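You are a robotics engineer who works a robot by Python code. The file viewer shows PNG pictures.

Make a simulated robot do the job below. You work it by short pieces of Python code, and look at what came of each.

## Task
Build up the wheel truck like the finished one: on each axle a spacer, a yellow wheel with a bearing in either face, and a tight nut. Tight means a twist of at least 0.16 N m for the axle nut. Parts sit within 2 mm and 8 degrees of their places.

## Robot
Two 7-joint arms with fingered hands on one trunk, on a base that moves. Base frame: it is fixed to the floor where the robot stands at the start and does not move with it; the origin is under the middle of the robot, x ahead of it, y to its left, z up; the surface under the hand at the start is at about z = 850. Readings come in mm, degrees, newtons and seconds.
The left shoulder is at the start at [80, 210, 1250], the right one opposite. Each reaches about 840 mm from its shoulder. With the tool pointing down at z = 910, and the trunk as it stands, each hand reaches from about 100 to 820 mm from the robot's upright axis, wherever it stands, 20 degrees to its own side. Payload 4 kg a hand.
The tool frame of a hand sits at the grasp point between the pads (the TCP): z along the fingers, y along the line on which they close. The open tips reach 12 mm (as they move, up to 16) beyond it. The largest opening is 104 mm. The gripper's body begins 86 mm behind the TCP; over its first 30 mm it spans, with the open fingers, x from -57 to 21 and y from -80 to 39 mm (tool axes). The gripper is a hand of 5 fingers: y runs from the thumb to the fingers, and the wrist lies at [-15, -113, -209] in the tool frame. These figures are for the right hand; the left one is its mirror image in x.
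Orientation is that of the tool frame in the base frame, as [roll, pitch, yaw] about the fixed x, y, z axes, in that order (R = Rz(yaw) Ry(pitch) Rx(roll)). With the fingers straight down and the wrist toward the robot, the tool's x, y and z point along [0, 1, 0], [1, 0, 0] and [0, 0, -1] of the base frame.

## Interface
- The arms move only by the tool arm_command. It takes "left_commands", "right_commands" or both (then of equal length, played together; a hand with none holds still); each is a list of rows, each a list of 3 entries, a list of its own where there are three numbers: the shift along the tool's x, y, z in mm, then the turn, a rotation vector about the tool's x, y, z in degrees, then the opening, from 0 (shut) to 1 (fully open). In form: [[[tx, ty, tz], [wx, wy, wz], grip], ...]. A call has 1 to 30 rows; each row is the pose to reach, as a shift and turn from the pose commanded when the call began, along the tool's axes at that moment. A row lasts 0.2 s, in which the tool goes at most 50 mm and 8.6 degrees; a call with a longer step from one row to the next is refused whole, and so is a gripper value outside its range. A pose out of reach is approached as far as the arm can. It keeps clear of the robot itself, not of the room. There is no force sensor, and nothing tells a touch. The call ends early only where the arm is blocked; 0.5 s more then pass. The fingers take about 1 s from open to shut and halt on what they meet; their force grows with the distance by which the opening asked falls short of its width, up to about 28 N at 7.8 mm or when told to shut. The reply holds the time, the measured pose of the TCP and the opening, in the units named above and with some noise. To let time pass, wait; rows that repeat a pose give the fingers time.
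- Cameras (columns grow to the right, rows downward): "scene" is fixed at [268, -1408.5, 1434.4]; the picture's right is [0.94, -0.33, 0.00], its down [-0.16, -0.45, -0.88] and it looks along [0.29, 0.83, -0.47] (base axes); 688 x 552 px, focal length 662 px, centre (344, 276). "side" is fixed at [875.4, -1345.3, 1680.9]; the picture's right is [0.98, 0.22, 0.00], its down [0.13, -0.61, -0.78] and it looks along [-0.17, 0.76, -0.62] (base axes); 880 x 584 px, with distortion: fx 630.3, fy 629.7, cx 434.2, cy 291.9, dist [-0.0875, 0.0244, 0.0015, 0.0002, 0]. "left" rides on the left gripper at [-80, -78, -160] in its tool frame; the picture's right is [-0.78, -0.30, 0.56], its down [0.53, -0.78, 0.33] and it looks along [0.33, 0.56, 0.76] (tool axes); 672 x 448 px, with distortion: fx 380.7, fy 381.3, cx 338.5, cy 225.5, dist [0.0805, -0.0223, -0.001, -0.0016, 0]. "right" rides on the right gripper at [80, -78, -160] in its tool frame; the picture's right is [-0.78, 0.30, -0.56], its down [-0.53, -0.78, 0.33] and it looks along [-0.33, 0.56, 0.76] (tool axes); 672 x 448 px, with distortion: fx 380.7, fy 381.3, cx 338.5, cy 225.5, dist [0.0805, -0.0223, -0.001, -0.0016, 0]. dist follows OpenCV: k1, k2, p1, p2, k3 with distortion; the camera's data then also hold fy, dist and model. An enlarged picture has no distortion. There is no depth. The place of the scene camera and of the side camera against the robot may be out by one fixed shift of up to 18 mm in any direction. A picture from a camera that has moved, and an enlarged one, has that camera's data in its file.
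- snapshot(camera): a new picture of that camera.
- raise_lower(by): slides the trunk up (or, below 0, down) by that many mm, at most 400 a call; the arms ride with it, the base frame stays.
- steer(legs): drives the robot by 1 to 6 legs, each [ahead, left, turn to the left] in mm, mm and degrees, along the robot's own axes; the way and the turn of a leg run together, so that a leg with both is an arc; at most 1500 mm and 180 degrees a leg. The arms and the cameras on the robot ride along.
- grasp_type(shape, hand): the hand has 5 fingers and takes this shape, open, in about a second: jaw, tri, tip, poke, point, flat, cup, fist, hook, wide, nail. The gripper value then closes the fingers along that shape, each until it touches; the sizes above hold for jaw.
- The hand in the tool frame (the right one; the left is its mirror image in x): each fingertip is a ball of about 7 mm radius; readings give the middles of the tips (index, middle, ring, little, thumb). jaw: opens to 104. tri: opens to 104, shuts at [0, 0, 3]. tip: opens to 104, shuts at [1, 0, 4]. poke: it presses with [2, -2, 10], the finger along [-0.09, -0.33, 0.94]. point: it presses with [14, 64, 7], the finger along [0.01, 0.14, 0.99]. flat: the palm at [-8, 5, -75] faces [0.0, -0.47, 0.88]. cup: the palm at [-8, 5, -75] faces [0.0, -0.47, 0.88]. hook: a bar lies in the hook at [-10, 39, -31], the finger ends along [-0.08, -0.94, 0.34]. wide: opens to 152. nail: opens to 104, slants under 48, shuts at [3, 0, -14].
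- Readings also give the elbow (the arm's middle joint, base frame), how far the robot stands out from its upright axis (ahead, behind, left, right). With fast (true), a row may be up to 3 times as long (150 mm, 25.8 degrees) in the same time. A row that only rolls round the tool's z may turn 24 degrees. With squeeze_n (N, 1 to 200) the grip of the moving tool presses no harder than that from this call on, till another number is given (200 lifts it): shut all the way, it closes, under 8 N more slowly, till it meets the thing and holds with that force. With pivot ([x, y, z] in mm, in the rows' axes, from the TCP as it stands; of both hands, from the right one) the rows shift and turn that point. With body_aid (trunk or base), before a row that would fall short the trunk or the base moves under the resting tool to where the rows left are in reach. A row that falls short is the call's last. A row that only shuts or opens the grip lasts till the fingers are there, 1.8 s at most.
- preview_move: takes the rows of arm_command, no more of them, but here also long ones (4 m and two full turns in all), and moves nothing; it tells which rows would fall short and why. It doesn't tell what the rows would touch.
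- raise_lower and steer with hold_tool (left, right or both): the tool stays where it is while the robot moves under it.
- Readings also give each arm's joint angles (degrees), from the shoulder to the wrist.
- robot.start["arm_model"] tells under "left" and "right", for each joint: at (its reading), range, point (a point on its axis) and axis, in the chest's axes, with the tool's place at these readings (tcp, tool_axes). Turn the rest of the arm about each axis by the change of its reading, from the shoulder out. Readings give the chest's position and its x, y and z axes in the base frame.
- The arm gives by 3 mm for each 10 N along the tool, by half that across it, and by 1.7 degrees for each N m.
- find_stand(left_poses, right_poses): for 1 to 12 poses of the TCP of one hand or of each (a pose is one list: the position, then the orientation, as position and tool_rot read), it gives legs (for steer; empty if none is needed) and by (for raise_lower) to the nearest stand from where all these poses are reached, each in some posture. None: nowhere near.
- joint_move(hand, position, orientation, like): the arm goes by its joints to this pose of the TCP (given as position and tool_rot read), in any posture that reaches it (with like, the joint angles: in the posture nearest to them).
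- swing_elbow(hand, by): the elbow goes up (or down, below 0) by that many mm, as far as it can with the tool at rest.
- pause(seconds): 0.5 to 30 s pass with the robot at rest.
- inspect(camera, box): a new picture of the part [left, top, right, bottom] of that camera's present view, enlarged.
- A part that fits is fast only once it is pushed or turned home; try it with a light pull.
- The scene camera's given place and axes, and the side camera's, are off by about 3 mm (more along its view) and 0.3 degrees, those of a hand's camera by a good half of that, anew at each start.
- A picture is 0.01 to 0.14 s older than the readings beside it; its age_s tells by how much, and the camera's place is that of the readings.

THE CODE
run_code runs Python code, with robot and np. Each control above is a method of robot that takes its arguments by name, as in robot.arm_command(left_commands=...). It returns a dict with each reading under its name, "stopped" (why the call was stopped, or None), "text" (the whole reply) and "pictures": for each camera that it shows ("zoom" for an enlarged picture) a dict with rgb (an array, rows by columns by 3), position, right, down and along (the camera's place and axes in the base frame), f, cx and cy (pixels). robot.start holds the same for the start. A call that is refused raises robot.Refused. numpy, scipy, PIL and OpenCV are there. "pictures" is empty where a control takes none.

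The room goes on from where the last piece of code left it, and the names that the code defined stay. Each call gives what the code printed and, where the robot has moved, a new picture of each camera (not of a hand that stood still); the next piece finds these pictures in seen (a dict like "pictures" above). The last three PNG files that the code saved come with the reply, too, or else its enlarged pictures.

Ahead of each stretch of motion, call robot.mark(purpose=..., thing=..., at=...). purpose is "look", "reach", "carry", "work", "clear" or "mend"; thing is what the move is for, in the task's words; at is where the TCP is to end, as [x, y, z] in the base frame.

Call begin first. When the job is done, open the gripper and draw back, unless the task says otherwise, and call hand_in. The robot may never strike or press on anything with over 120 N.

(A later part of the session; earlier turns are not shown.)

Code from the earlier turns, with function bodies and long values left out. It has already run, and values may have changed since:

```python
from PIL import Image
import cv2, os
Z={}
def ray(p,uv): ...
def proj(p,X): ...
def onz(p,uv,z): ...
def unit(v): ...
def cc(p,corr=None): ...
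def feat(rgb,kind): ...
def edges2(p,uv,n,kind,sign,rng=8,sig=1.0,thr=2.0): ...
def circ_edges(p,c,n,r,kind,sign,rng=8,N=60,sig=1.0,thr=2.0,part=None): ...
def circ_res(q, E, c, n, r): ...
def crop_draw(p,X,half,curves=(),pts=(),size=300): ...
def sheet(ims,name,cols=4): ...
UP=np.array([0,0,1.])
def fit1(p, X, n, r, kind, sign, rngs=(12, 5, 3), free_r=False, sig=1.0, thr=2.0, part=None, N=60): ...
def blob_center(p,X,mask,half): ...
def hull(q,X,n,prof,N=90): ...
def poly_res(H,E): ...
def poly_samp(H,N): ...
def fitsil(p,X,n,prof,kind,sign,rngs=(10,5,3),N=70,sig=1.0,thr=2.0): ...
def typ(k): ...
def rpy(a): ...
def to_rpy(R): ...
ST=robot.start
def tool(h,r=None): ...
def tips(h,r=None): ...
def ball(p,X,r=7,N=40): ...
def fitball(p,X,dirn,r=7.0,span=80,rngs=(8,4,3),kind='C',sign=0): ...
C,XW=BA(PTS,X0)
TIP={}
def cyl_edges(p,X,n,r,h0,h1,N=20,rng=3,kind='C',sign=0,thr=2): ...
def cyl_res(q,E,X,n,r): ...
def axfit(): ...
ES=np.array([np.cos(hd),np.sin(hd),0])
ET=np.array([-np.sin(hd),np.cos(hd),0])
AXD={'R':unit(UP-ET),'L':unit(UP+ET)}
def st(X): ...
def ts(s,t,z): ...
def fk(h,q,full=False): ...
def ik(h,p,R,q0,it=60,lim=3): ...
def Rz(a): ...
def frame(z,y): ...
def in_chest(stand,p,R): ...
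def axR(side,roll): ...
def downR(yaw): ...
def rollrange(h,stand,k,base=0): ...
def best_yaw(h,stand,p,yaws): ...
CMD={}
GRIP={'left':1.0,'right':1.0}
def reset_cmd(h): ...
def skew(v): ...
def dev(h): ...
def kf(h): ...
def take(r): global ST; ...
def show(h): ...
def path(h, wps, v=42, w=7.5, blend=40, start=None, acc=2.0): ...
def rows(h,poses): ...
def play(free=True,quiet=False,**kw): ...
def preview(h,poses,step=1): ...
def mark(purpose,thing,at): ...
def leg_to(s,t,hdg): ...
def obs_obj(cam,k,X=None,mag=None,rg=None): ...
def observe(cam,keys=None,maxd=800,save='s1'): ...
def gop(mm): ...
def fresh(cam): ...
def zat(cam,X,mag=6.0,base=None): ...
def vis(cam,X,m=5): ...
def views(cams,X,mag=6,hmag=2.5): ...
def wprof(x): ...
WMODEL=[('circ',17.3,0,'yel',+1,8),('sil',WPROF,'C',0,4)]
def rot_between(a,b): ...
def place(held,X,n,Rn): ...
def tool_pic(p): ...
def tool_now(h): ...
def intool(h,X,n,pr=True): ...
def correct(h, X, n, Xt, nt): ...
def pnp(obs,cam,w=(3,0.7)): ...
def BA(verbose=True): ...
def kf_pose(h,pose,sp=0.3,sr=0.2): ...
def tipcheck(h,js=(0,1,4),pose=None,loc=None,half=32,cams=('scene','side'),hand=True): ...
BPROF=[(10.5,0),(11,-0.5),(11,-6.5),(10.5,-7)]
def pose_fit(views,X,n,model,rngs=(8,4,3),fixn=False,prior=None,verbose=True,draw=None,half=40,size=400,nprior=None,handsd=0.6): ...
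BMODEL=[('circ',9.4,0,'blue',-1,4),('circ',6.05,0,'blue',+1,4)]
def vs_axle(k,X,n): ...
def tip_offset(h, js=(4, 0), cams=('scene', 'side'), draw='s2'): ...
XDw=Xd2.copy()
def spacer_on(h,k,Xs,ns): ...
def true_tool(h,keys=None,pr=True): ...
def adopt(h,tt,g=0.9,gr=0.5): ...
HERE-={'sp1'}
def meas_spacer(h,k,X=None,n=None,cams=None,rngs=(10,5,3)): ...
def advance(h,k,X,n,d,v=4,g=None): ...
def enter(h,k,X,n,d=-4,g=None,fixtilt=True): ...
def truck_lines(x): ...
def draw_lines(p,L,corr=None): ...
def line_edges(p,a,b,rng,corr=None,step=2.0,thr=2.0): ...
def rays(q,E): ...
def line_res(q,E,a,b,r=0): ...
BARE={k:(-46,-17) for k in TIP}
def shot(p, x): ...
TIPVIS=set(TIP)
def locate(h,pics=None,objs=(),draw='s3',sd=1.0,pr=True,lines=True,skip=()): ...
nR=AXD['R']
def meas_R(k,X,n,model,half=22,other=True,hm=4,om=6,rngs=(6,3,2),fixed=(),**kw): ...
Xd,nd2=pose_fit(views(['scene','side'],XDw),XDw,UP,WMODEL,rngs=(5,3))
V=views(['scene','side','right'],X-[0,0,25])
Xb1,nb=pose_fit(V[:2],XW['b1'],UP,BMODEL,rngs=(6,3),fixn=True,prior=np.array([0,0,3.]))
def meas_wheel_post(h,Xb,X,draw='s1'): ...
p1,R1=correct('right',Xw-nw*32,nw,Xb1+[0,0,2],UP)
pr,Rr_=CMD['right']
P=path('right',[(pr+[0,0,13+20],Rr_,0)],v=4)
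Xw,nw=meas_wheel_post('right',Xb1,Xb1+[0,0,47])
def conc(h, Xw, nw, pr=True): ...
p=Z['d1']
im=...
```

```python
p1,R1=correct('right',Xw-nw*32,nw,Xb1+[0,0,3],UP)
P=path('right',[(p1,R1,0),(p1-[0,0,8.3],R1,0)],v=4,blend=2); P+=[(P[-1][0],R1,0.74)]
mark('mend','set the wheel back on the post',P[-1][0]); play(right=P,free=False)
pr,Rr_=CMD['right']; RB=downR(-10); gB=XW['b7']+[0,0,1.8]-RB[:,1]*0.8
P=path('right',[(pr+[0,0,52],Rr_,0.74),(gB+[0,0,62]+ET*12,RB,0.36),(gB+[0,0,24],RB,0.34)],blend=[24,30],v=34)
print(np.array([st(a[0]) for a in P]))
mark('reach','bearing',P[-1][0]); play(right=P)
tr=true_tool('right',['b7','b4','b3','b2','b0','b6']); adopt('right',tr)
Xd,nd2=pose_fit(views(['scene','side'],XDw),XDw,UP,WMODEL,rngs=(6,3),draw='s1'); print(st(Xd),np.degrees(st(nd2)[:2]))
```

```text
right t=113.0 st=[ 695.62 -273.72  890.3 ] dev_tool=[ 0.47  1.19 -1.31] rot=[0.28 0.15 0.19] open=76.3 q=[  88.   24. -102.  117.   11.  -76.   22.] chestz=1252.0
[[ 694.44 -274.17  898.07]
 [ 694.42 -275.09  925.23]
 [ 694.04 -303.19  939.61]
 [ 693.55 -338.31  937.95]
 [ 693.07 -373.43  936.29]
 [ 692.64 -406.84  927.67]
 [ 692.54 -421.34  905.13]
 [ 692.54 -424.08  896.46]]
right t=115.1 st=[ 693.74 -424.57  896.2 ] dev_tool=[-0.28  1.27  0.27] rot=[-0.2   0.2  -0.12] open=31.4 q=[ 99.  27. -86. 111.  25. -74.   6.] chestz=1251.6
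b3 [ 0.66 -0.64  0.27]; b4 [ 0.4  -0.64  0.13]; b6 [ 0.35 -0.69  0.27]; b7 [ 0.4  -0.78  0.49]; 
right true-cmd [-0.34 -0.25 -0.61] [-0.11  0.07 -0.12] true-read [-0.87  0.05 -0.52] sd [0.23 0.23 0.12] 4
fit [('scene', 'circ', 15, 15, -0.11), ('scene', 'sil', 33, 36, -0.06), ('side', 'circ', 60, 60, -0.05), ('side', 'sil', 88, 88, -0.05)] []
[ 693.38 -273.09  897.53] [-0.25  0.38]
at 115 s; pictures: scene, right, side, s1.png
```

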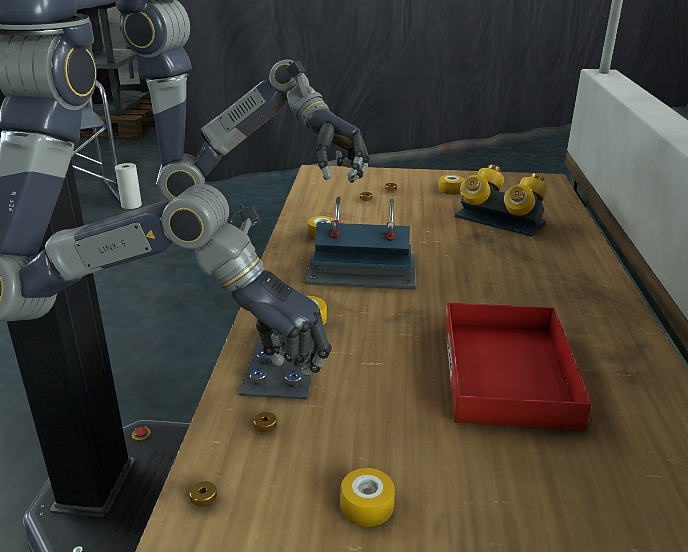

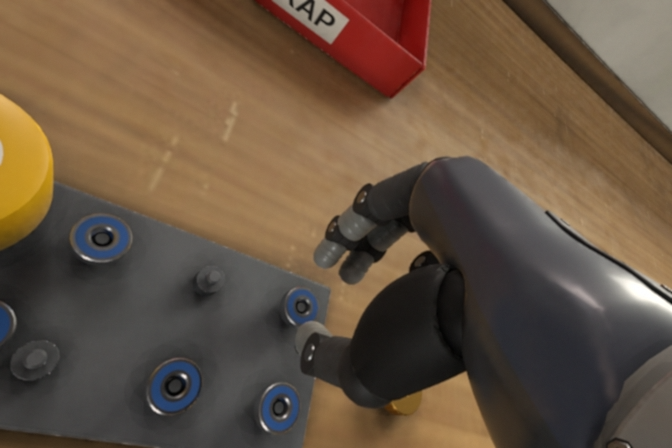

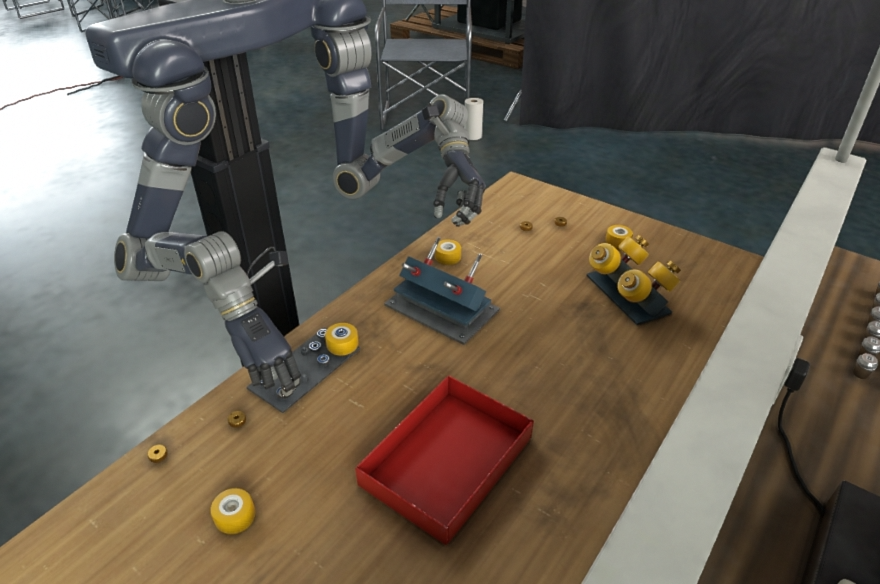

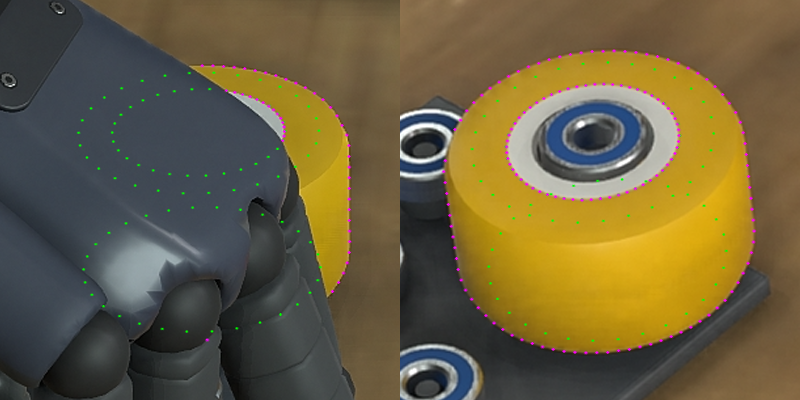

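```python
gB=XW['b7']+[0,0,0.6]-RB[:,1]*0.8
mark('reach','bearing',gB); play(right=path('right',[(gB,RB,0.30)],v=12),free=False); play(right=[(gB,RB,0.0)],squeeze_n=10,free=False); print(ST['right_fingertips'])
HERE.discard('b7')
HB=(np.array([0,1.2,0.6]),np.array([0,0,-1.]))
pr,Rr_=CMD['right']; ps,Rs=place(HB,TIP['R2']+nR*(7+8),nR,axR('R',0))
P=path('right',[(pr+[0,0,75],Rr_,0),(ps+nR*45,Rs,0),(ps,Rs,0)],blend=[45,30])
mark('carry','inner bearing to the far right axle',ps); play(right=P)
BMODEL2=BMODEL+[('sil',BPROF,'C',0,3)]
p,R=CMD['right']; Xb,nb,tr=meas_R('R2',p+R@HB[0],R@HB[1],BMODEL2,rngs=(12,6,3),half=25); vs_axle('R2',Xb-nb*7,nb)
```

```text
right t=116.4 st=[ 692.54 -425.55  870.7 ] dev_tool=[-1.45  0.25  0.56] rot=[-0.2   0.2  -0.12] open=31.3 q=[104.  25. -91. 108.  24. -69.   4.] chestz=1251.6
right t=117.5 st=[ 692.89 -425.61  871.1 ] dev_tool=[-1.45  0.61  0.16] rot=[-0.2   0.2  -0.12] open=15.8 q=[104.  25. -91. 109.  24. -69.   4.] chestz=1251.6
[[9.2, 14.4, 4.0], [-9.5, 13.4, 4.1], [-24.9, -7.1, -56.1], [-36.3, -7.4, -61.6], [0.1, -19.0, 2.8]]
right t=120.3 st=[ 819.63 -131.09  982.5 ] dev_tool=[-2.19  2.96 -1.01] rot=[ 0.17 -0.2   0.13] open=14.9 q=[ 42.  36. -60.  94.  52. -58.  37.] chestz=1251.0
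right shot [-0.89 -0.52  0.02 -0.   -0.06 -0.07] sd [0.29 0.27 0.29] {'ridge': 4, 'sideR': 2, 'sideL': 24, 'endfR': 14, 'endfL': 14, 'R2': 20, 'L2': 9, 'tL2': 4} true-cmd [-0.21 -0.73  0.07]
left shot [-0.1  -0.34 -0.48  0.07  0.07 -0.08] sd [0.18 0.18 0.11] {'ridge': 60, 'sideR': 73, 'sideL': 67, 'endnR': 1, 'endnL': 13, 'R1': 14, 'L1': 24, 'tR1': 18, 'tL1': 14, 'endfR': 13, 'endfL': 10, 'R2': 13, 'L2': 19, 'tR2': 8, 'tL2': 11} true-cmd [-0.37  0.4  -0.77]
fit [('done', 'circ', 56, 58, -0.13), ('done', 'circ', 60, 60, 0.21), ('done', 'sil', 50, 75, -0.14), ('done', 'sil', 52, 68, -0.7)] []
in tool [ 0.47 -0.01 -0.05] [ 0.03  0.01 -1.  ]
R2 off s,e,along [ 0.   -1.26  9.61] tilt [0.95 1.76]
at 120 s; pictures: scene, right, side, s2.png
```

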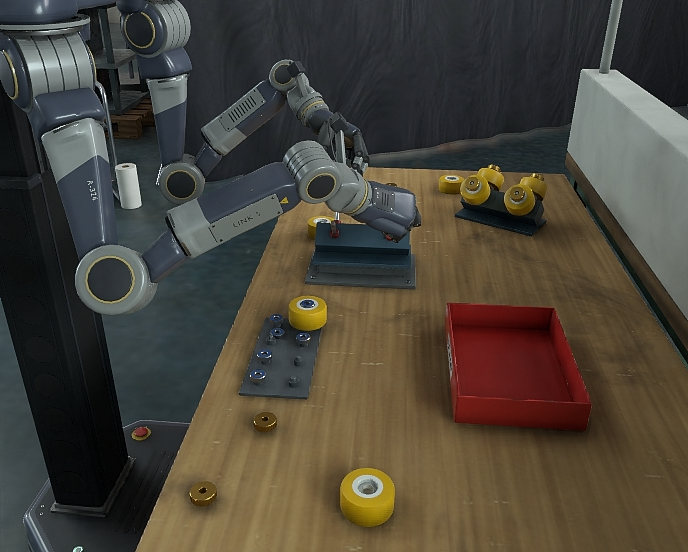

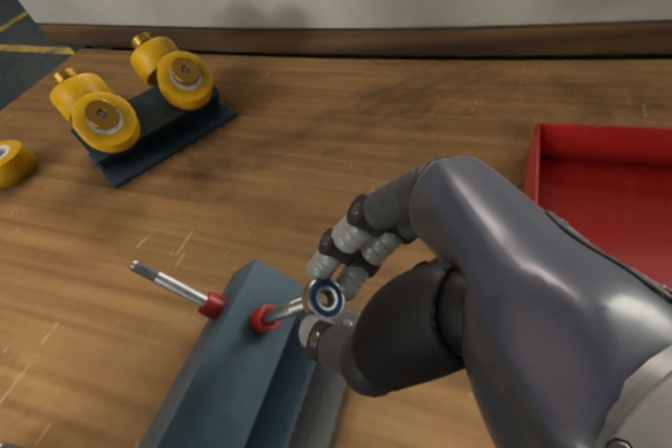

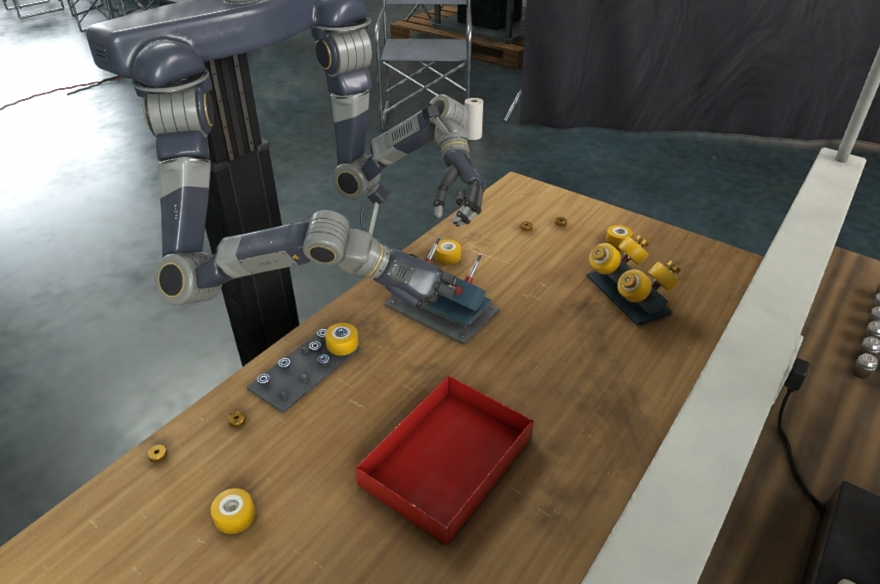

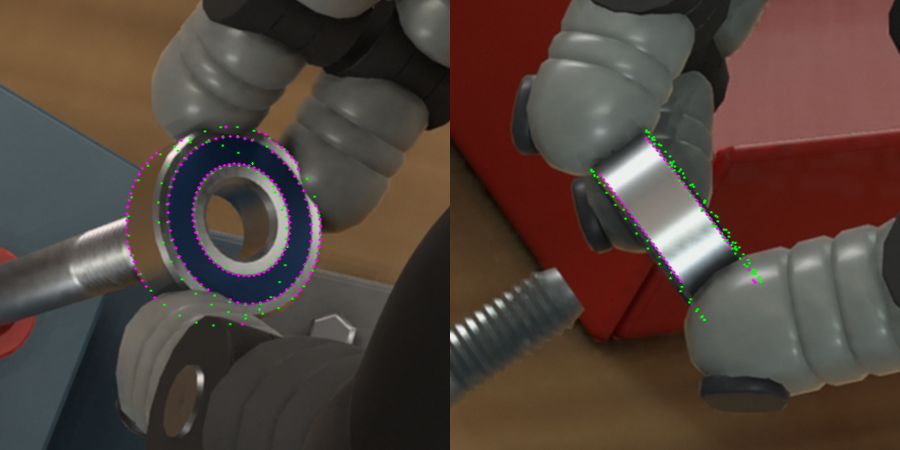

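```python
BPROF=[(10.2,0),(11,-0.8),(11,-6.2),(10.2,-7)]; BMODEL2=BMODEL+[('sil',BPROF,'C',0,3)]
P=advance('right','R2',Xb-nb*7,nb,1.3); mark('carry','inner bearing onto the far right axle',P[-1][0]); play(right=P,free=False)
Xb,nb,tr=meas_R('R2',TIP['R2']+nR*8.3,nR,BMODEL2,half=25,rngs=(8,4,3)); vs_axle('R2',Xb-nb*7,nb)
```

```text
right t=121.3 st=[ 818.22 -122.85  976.8 ] dev_tool=[-0.43  0.11  0.93] rot=[ 0.12 -0.05  0.06] open=15.0 q=[ 42.  33. -60.  94.  51. -56.  37.] chestz=1251.0
right shot [-0.62 -0.07  0.59 -0.   -0.05 -0.05] sd [0.27 0.26 0.27] {'ridge': 7, 'sideR': 4, 'sideL': 22, 'endfR': 11, 'endfL': 14, 'R2': 18, 'L2': 12, 'tL2': 7} true-cmd [ 0.29  0.34 -0.46]
left shot [-0.18 -0.3  -0.48  0.07  0.07 -0.08] sd [0.18 0.18 0.1 ] {'ridge': 66, 'sideR': 74, 'sideL': 64, 'endnR': 11, 'endnL': 13, 'R1': 14, 'L1': 24, 'tR1': 19, 'tL1': 12, 'endfR': 13, 'endfL': 10, 'R2': 13, 'L2': 19, 'tR2': 7, 'tL2': 11} true-cmd [-0.22  0.42 -0.91]
fit [('done', 'circ', 54, 57, -0.18), ('done', 'circ', 60, 60, 0.15), ('done', 'sil', 41, 62, -0.0), ('done', 'sil', 52, 72, -0.64)] []
in tool [ 0.76 -0.32 -0.59] [ 0.02  0.   -1.  ]
R2 off s,e,along [0.27 0.77 0.74] tilt [-0.62 -0.67]
at 121 s; pictures: scene, right, side, s2.png
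```

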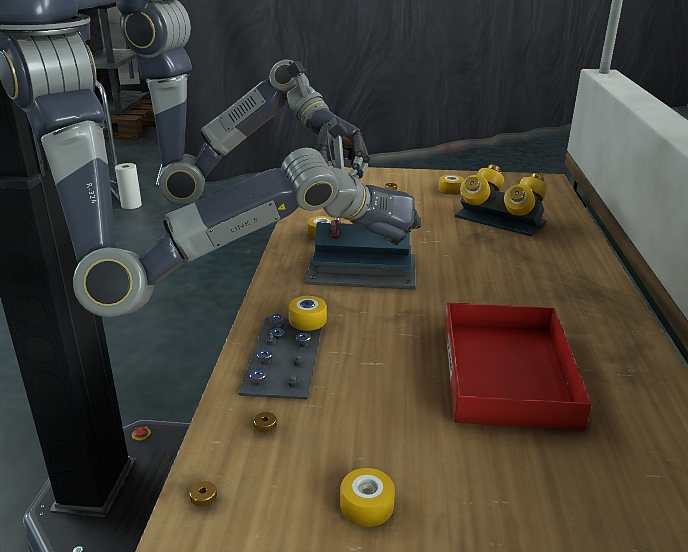

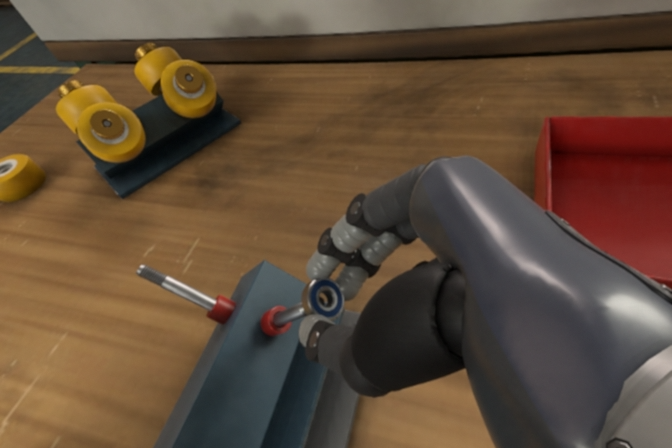

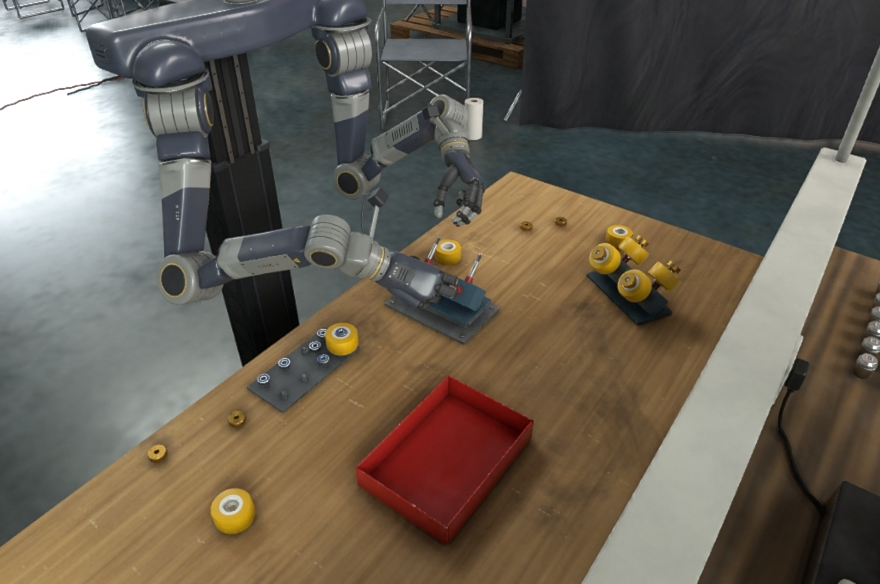

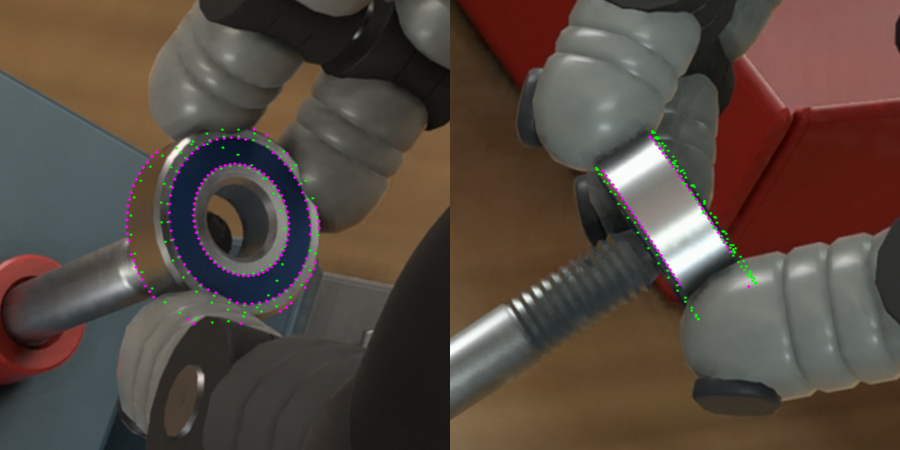

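```python
def enter2(h,k,X,d=-6,gain=0.7,step=1.8):
    a=AXD[k[0]]; v=X-TIP[k]; d0=v@a; lat=v-a*d0; p,R=CMD[h]; p1=p-lat*gain; N=int(np.ceil((d0-d)/step)); g=GRIP[h]
    return [(p1-a*min(0.4,max(0,d0-0.8)),R,g)]+[(p1-a*(d0-d)*u,R,g) for u in np.arange(1,N+1)/N]
P=enter2('right','R2',Xb-nb*7); mark('carry','inner bearing onto the far right axle',CMD['right'][0]-nR*48.5); play(right=P,free=False)
Xb,nb,tr=meas_R('R2',TIP['R2']+nR*1.0,nR,BMODEL2,half=25,rngs=(8,4,3)); d=vs_axle('R2',Xb-nb*7,nb)
if d<-4 and nb@nR>np.cos(np.radians(6)):
    pr,Rr_=CMD['right']; P=path('right',[(pr-nR*(48+d),Rr_,0)],v=12); P+=[(P[-1][0],Rr_,0.31)]; play(right=P,free=False)
    Xb,nb,tr=meas_R('R2',TIP['R2']-nR*41,nR,BMODEL2,half=30,rngs=(8,4,3)); vs_axle('R2',Xb-nb*7,nb); adopt('right',tr)
```

```text
right t=122.6 st=[ 817.85 -117.64  972.1 ] dev_tool=[ 0.45 -0.07  1.22] rot=[ 0.32 -0.05  0.06] open=16.0 q=[ 42.  32. -60.  94.  50. -55.  37.] chestz=1251.0
right shot [-0.25 -0.44 -1.    0.04 -0.08 -0.02] sd [0.27 0.27 0.26] {'ridge': 8, 'sideR': 2, 'sideL': 22, 'endfR': 11, 'endfL': 14, 'R2': 13, 'L2': 12, 'tL2': 10} true-cmd [-0.78  0.21  0.2 ]
left shot [-0.07 -0.49 -0.25  0.06  0.07 -0.08] sd [0.18 0.18 0.11] {'ridge': 63, 'sideR': 73, 'sideL': 66, 'endnR': 8, 'endnL': 13, 'R1': 14, 'L1': 23, 'tR1': 18, 'tL1': 11, 'endfR': 13, 'endfL': 10, 'R2': 14, 'L2': 20, 'tL2': 11} true-cmd [-0.15  0.09 -0.88]
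fit [('done', 'circ', 57, 58, -0.19), ('done', 'circ', 60, 60, 0.16), ('done', 'sil', 41, 68, -0.05), ('done', 'sil', 56, 74, -0.47)] []
in tool [ 0.95  0.35 -1.1 ] [ 0.03  0.02 -1.  ]
R2 off s,e,along [-0.48  0.67 -4.92] tilt [0.57 0.08]
right t=125.3 st=[815.12 -86.96 942.7 ] dev_tool=[ 1.36 -2.8   0.61] rot=[ 0.05 -0.05  0.13] open=31.5 q=[ 38.  30. -61.  91.  45. -50.  39.] chestz=1251.0
right shot [-1.15 -0.51 -1.42 -0.06 -0.02  0.02] sd [0.21 0.22 0.25] {'ridge': 20, 'sideR': 9, 'sideL': 21, 'endfR': 5, 'endfL': 14, 'R2': 19, 'L2': 14, 'tL2': 6} true-cmd [-2.98  1.13  3.07]
left shot [-0.23 -0.31 -0.39  0.06  0.08 -0.11] sd [0.17 0.18 0.1 ] {'ridge': 76, 'sideR': 74, 'sideL': 64, 'endnR': 11, 'endnL': 13, 'R1': 13, 'L1': 24, 'tR1': 17, 'tL1': 14, 'endfR': 13, 'endfL': 11, 'R2': 12, 'L2': 23, 'tR2': 5, 'tL2': 10} true-cmd [-0.26  0.56 -0.98]
fit [('done', 'circ', 51, 51, 0.03), ('done', 'circ', 46, 46, 0.29), ('done', 'sil', 53, 74, 0.2), ('done', 'sil', 72, 81, 0.01)] []
in tool [-3.09  3.06  0.88] [ 0.01  0.02 -1.  ]
R2 off s,e,along [  0.04  -0.52 -48.7 ] tilt [ 0.52 -0.95]
at 125 s; pictures: scene, right, side, s2.png
```

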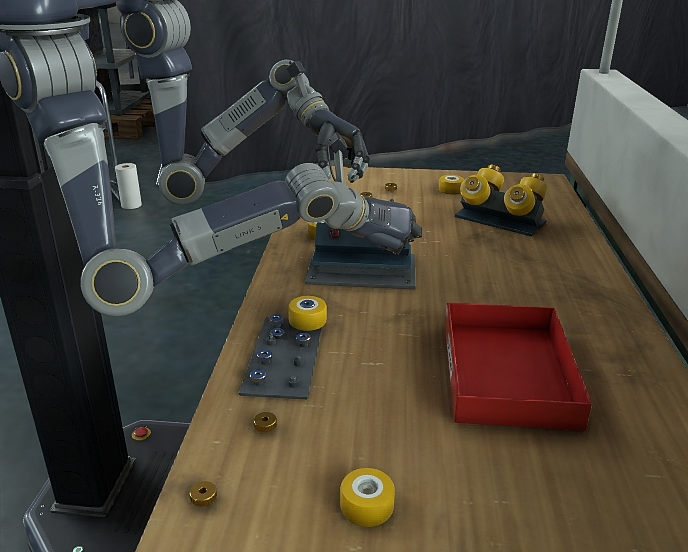

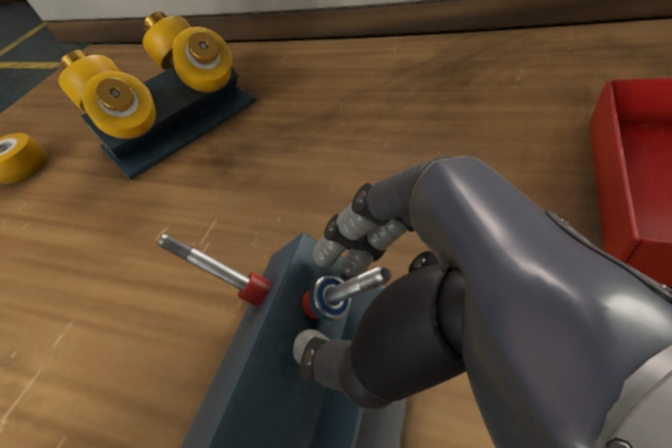

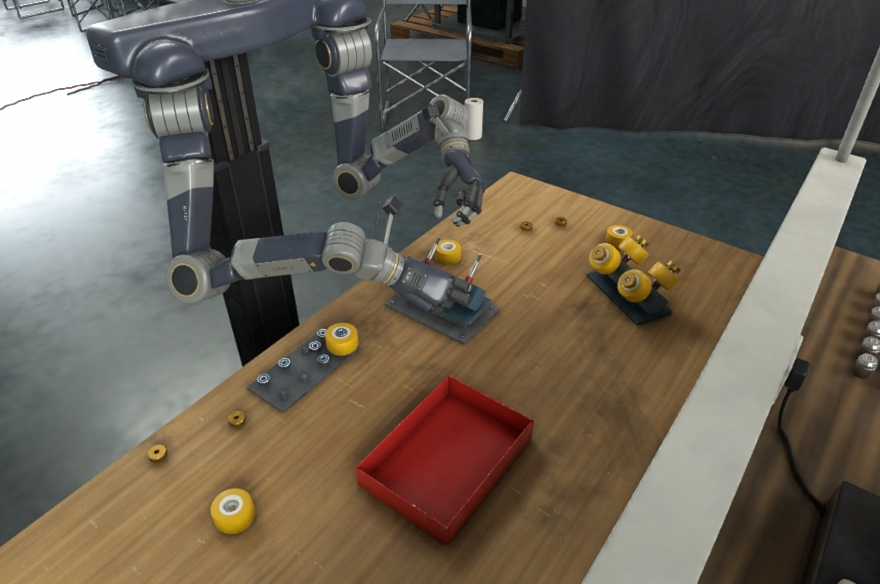

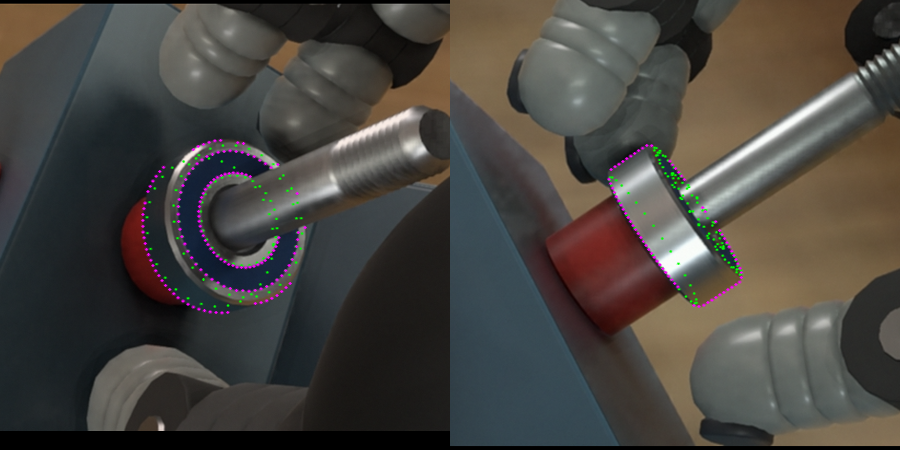

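```python
BARE['R2']=(-38,-17)
pr,Rr_=CMD['right']; RW=downR(-5); gW=Xd+[0,0,-8]-RW[:,1]*0.8
P=path('right',[(pr+nR*95,Rr_,0.40),(gW+[0,0,80]+ET*10+ES*8,RW,0.76),(gW+[0,0,26],RW,0.76)],blend=[30,40])
print(np.array([st(a[0]) for a in P]))
mark('reach','yellow wheel with its outer bearing',P[-1][0]); play(right=P)
XW['wD2']=Xd
tr=true_tool('right',['b0','b2','wD2']); adopt('right',tr)
play(right=path('right',[(gW,RW,0.68)],v=14),free=False); play(right=[(gW,RW,0.0)],squeeze_n=14,free=False)
V=views(['scene','side','right'],Xd-[0,0,15])
Xw,nw=pose_fit(V,Xd,UP,WMODEL,draw='s1',half=45,handsd=1.2); p,R=CMD['right']; HW=(R.T@(Xw-p),R.T@nw); print(HW); conc('right',Xw,nw)
```

```text
[[ 815.22  -94.77  952.32]
 [ 815.22 -117.    974.55]
 [ 812.61 -148.05 1002.16]
 [ 794.81 -173.82 1004.48]
 [ 776.51 -191.17  997.72]
 [ 758.21 -208.49  990.92]
 [ 739.91 -225.81  984.13]
 [ 721.49 -243.28  976.56]
 [ 701.82 -262.58  954.75]
 [ 694.1  -271.14  925.73]
 [ 692.59 -273.02  915.53]]
right t=128.0 st=[ 695.13 -273.83  913.4 ] dev_tool=[-0.59  2.6   2.13] rot=[ 0.   -0.   -0.12] open=82.0 q=[ 78.  31. -98. 120.  11. -82.  36.] chestz=1252.2
b0 [ 0.25 -0.76  0.3 ]; wD2 [ 0.29 -0.83  0.54]; 
right true-cmd [ 0.37  0.08 -2.23] [ 0.03  0.02 -0.13] true-read [-1.21  0.58 -0.92] sd [0.26 0.24 0.3 ] 2
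right t=129.3 st=[ 693.11 -272.77  890.2 ] dev_tool=[ 0.3   0.5  -0.67] rot=[ 0.   -0.   -0.12] open=68.9 q=[  83.   30. -104.  118.    9.  -77.   36.] chestz=1252.2
right t=130.8 st=[ 693.1  -272.99  890.1 ] dev_tool=[ 0.08  0.51 -0.57] rot=[ 0.   -0.   -0.12] open=52.1 q=[  83.   30. -104.  118.    9.  -77.   36.] chestz=1252.2
fit [('scene', 'circ', 33, 36, -0.12), ('scene', 'sil', 60, 69, -0.14), ('side', 'circ', 19, 20, -0.06), ('side', 'sil', 42, 53, -0.2), ('right', 'circ', 60, 60, -0.15), ('right', 'sil', 57, 59, 0.0)] [[ 0.44 -0.25  1.83]]
(array([-0.19, -0.28, -8.28]), array([ 0.01, -0.01, -1.  ]))
upper bearing offset in tool [ 0.11  0.28 -2.  ] r 17.15 9.42 60 60 0.31 0.21
at 131 s; pictures: scene, right, side, s1.png
```

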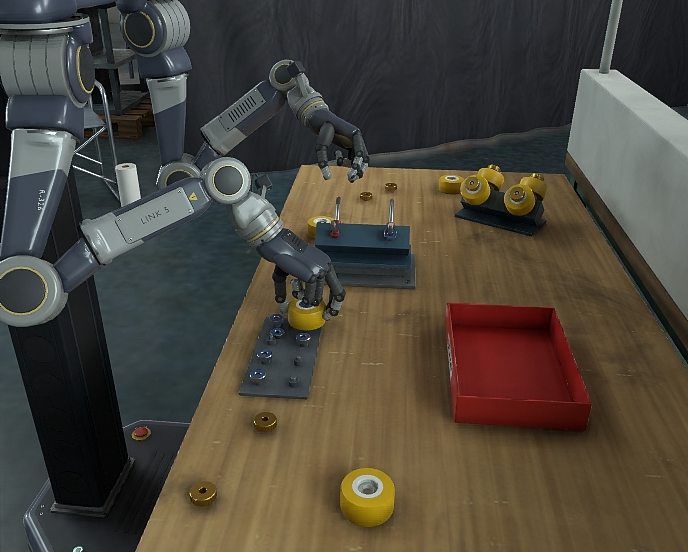

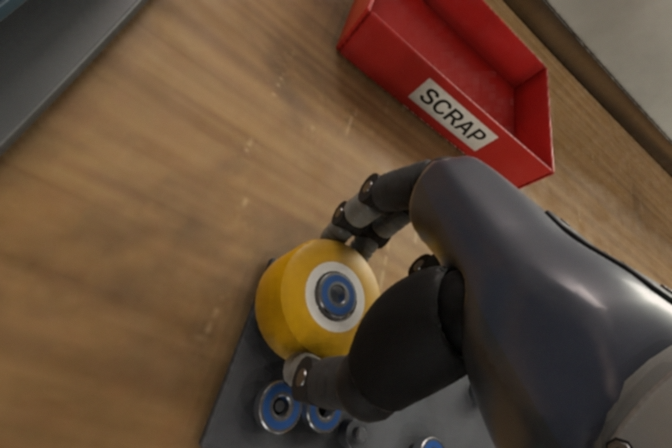

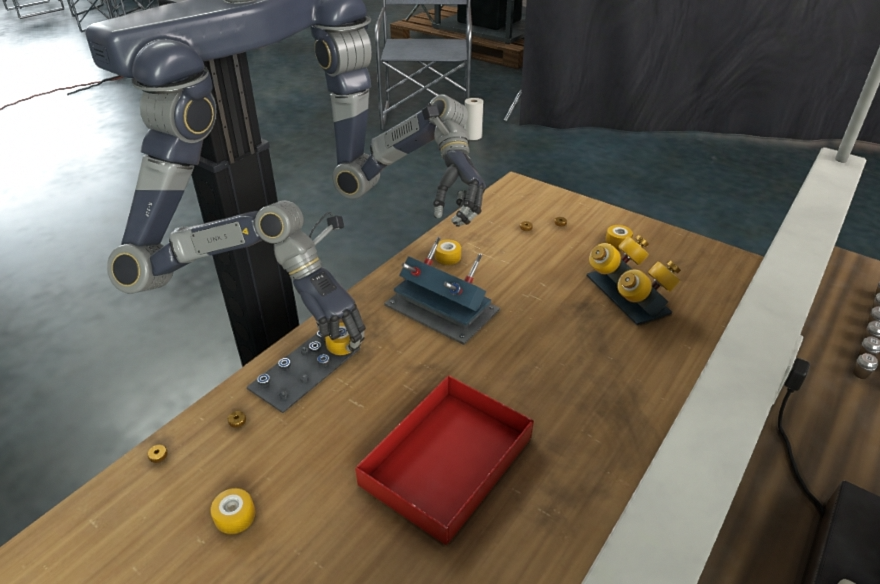

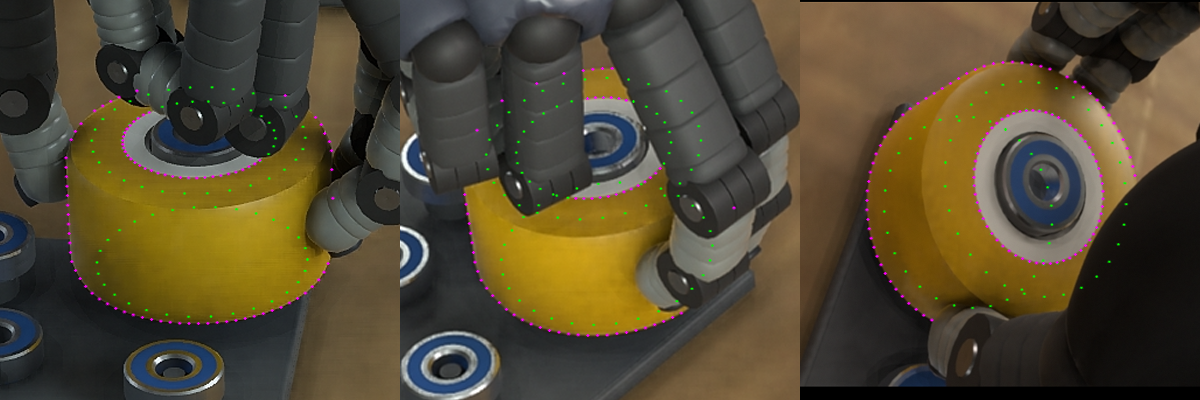

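```python
pr,Rr_=CMD['right']; pw,Rw=place(HW,TIP['R2']+nR*(32+6),nR,axR('R',0))
P=path('right',[(pr+[0,0,14],Rr_,0)],v=7,acc=1)
P+=path('right',[(pr+[0,0,85],Rr_,0),(pw+nR*32,Rw,0),(pw,Rw,0)],blend=[45,24],start=P[-1],v=34,w=6)
mark('carry','yellow wheel to the far right axle',pw); play(right=P)
p,R=CMD['right']; Xw,nw,tr=meas_R('R2',p+R@HW[0],R@HW[1],WMODEL,rngs=(14,6,3),half=48,hm=2.5,om=4); vs_axle('R2',Xw-nw*32,nw); conc('right',Xw,nw)
sheet([crop_draw(p,Xb1,30*p['f']/((Xb1-p['position'])@p['along']),[],[],300) for p in views(['scene','side'],Xb1)],'s1',2)
```

```text
right t=134.2 st=[ 819.74 -139.16  993.8 ] dev_tool=[-0.16  1.68 -0.6 ] rot=[-0.13 -0.03 -0.09] open=51.5 q=[ 42.  36. -57.  94.  53. -60.  35.] chestz=1251.7
right shot [-0.59  0.04 -0.5   0.05 -0.1   0.01] sd [0.22 0.3  0.25] {'ridge': 33, 'sideR': 29, 'sideL': 62, 'endfR': 8, 'endfL': 28, 'L2': 27, 'tL2': 9} true-cmd [-0.07 -0.55  0.49]
left shot [-0.35 -0.43 -0.27  0.06  0.07 -0.1 ] sd [0.18 0.18 0.1 ] {'ridge': 59, 'sideR': 74, 'sideL': 64, 'endnR': 1, 'endnL': 13, 'R1': 14, 'L1': 24, 'tR1': 20, 'tL1': 11, 'endfR': 13, 'endfL': 11, 'R2': 14, 'L2': 20, 'tR2': 8, 'tL2': 12} true-cmd [-0.27  0.56 -0.8 ]
fit [('done', 'circ', 60, 60, -0.12), ('done', 'sil', 55, 61, 0.04), ('done', 'sil', 63, 78, 0.18)] []
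in tool [-0.32 -0.61 -7.63] [-0.   -0.01 -1.  ]
R2 off s,e,along [0.36 0.09 6.34] tilt [-0.28 -0.67]
upper bearing offset in tool [-0.31  0.14 -2.  ] r 17.03 9.3 56 60 0.21 0.27
at 134 s; pictures: scene, right, side, s2.png, s1.png
```

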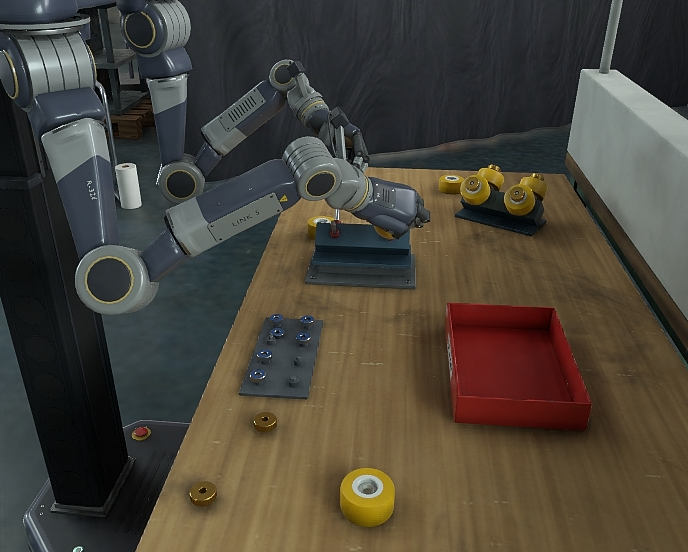

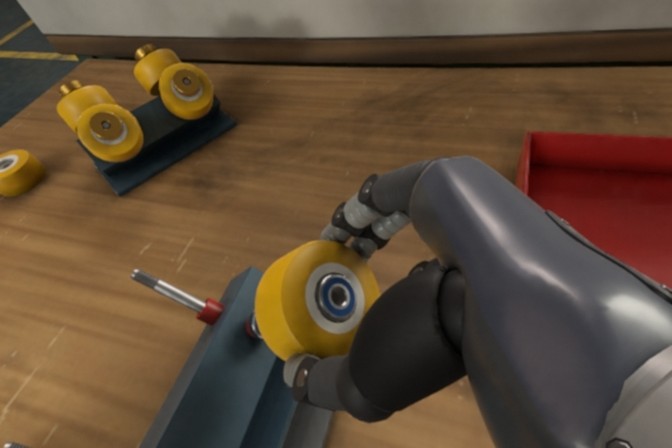

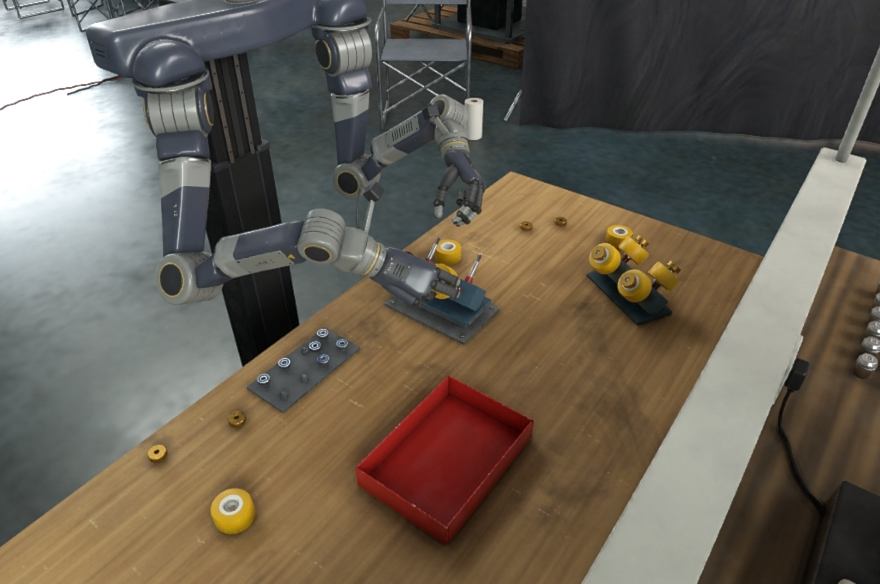

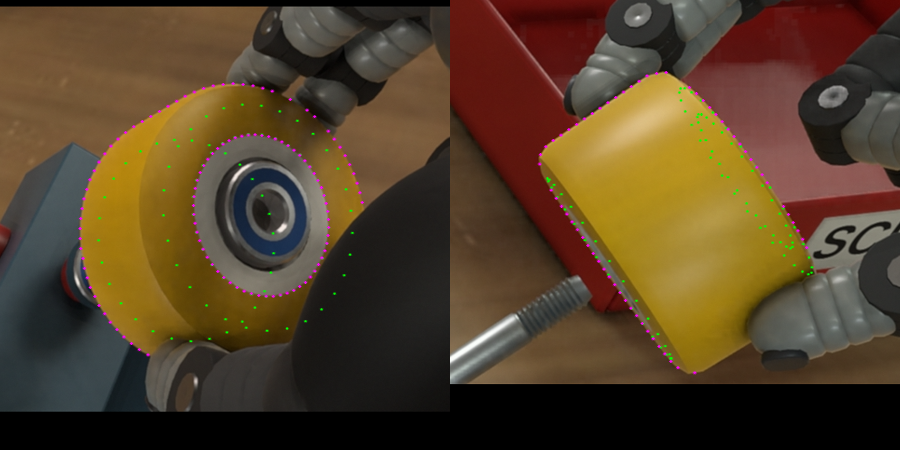

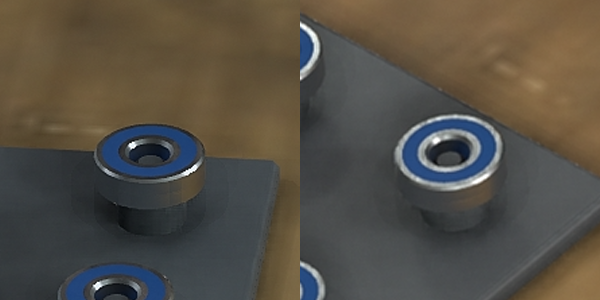

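```python
P=advance('right','R2',Xw-nw*32,nw,-24.5,v=8); mark('carry','yellow wheel onto the far right axle',CMD['right'][0]-nR*52); play(right=P,free=False)
TIPVIS.discard('R2'); BARE.pop('R2')
Xw,nw,tr=meas_R('R2',TIP['R2']+nR*7.5,nR,WMODEL,rngs=(10,5,3),half=48,hm=2.5,om=4); vs_axle('R2',Xw-nw*5,nw); conc('right',Xw,nw)
```

```text
right t=135.4 st=[ 818.85 -116.2   971.3 ] dev_tool=[0.07 0.41 0.96] rot=[-0.44  0.23 -0.07] open=51.5 q=[ 39.  33. -58.  93.  49. -57.  36.] chestz=1251.5
right shot [-0.22 -1.15  1.07  0.05 -0.07  0.05] sd [0.25 0.29 0.26] {'ridge': 17, 'sideR': 6, 'sideL': 24, 'endfL': 14, 'L2': 9, 'tL2': 13} true-cmd [ 1.21  0.43 -0.14]
left shot [-0.13 -0.32 -0.46  0.07  0.07 -0.08] sd [0.17 0.19 0.11] {'ridge': 71, 'sideR': 74, 'sideL': 65, 'endnR': 5, 'endnL': 13, 'R1': 14, 'L1': 24, 'tL1': 13, 'tR1': 21, 'endfR': 13, 'endfL': 11, 'L2': 20, 'tL2': 12} true-cmd [-0.25  0.44 -0.91]
fit [('done', 'circ', 60, 60, -0.23), ('done', 'sil', 57, 61, -0.18), ('done', 'sil', 62, 80, -0.29)] []
in tool [ 0.25 -1.15 -8.82] [-0.   -0.01 -1.  ]
R2 off s,e,along [0.72 0.82 2.55] tilt [-0.14 -0.28]
upper bearing offset in tool [-0.31  0.08 -2.  ] r 17.04 9.31 51 60 0.3 0.26
at 135 s; pictures: scene, right, side, s2.png
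```

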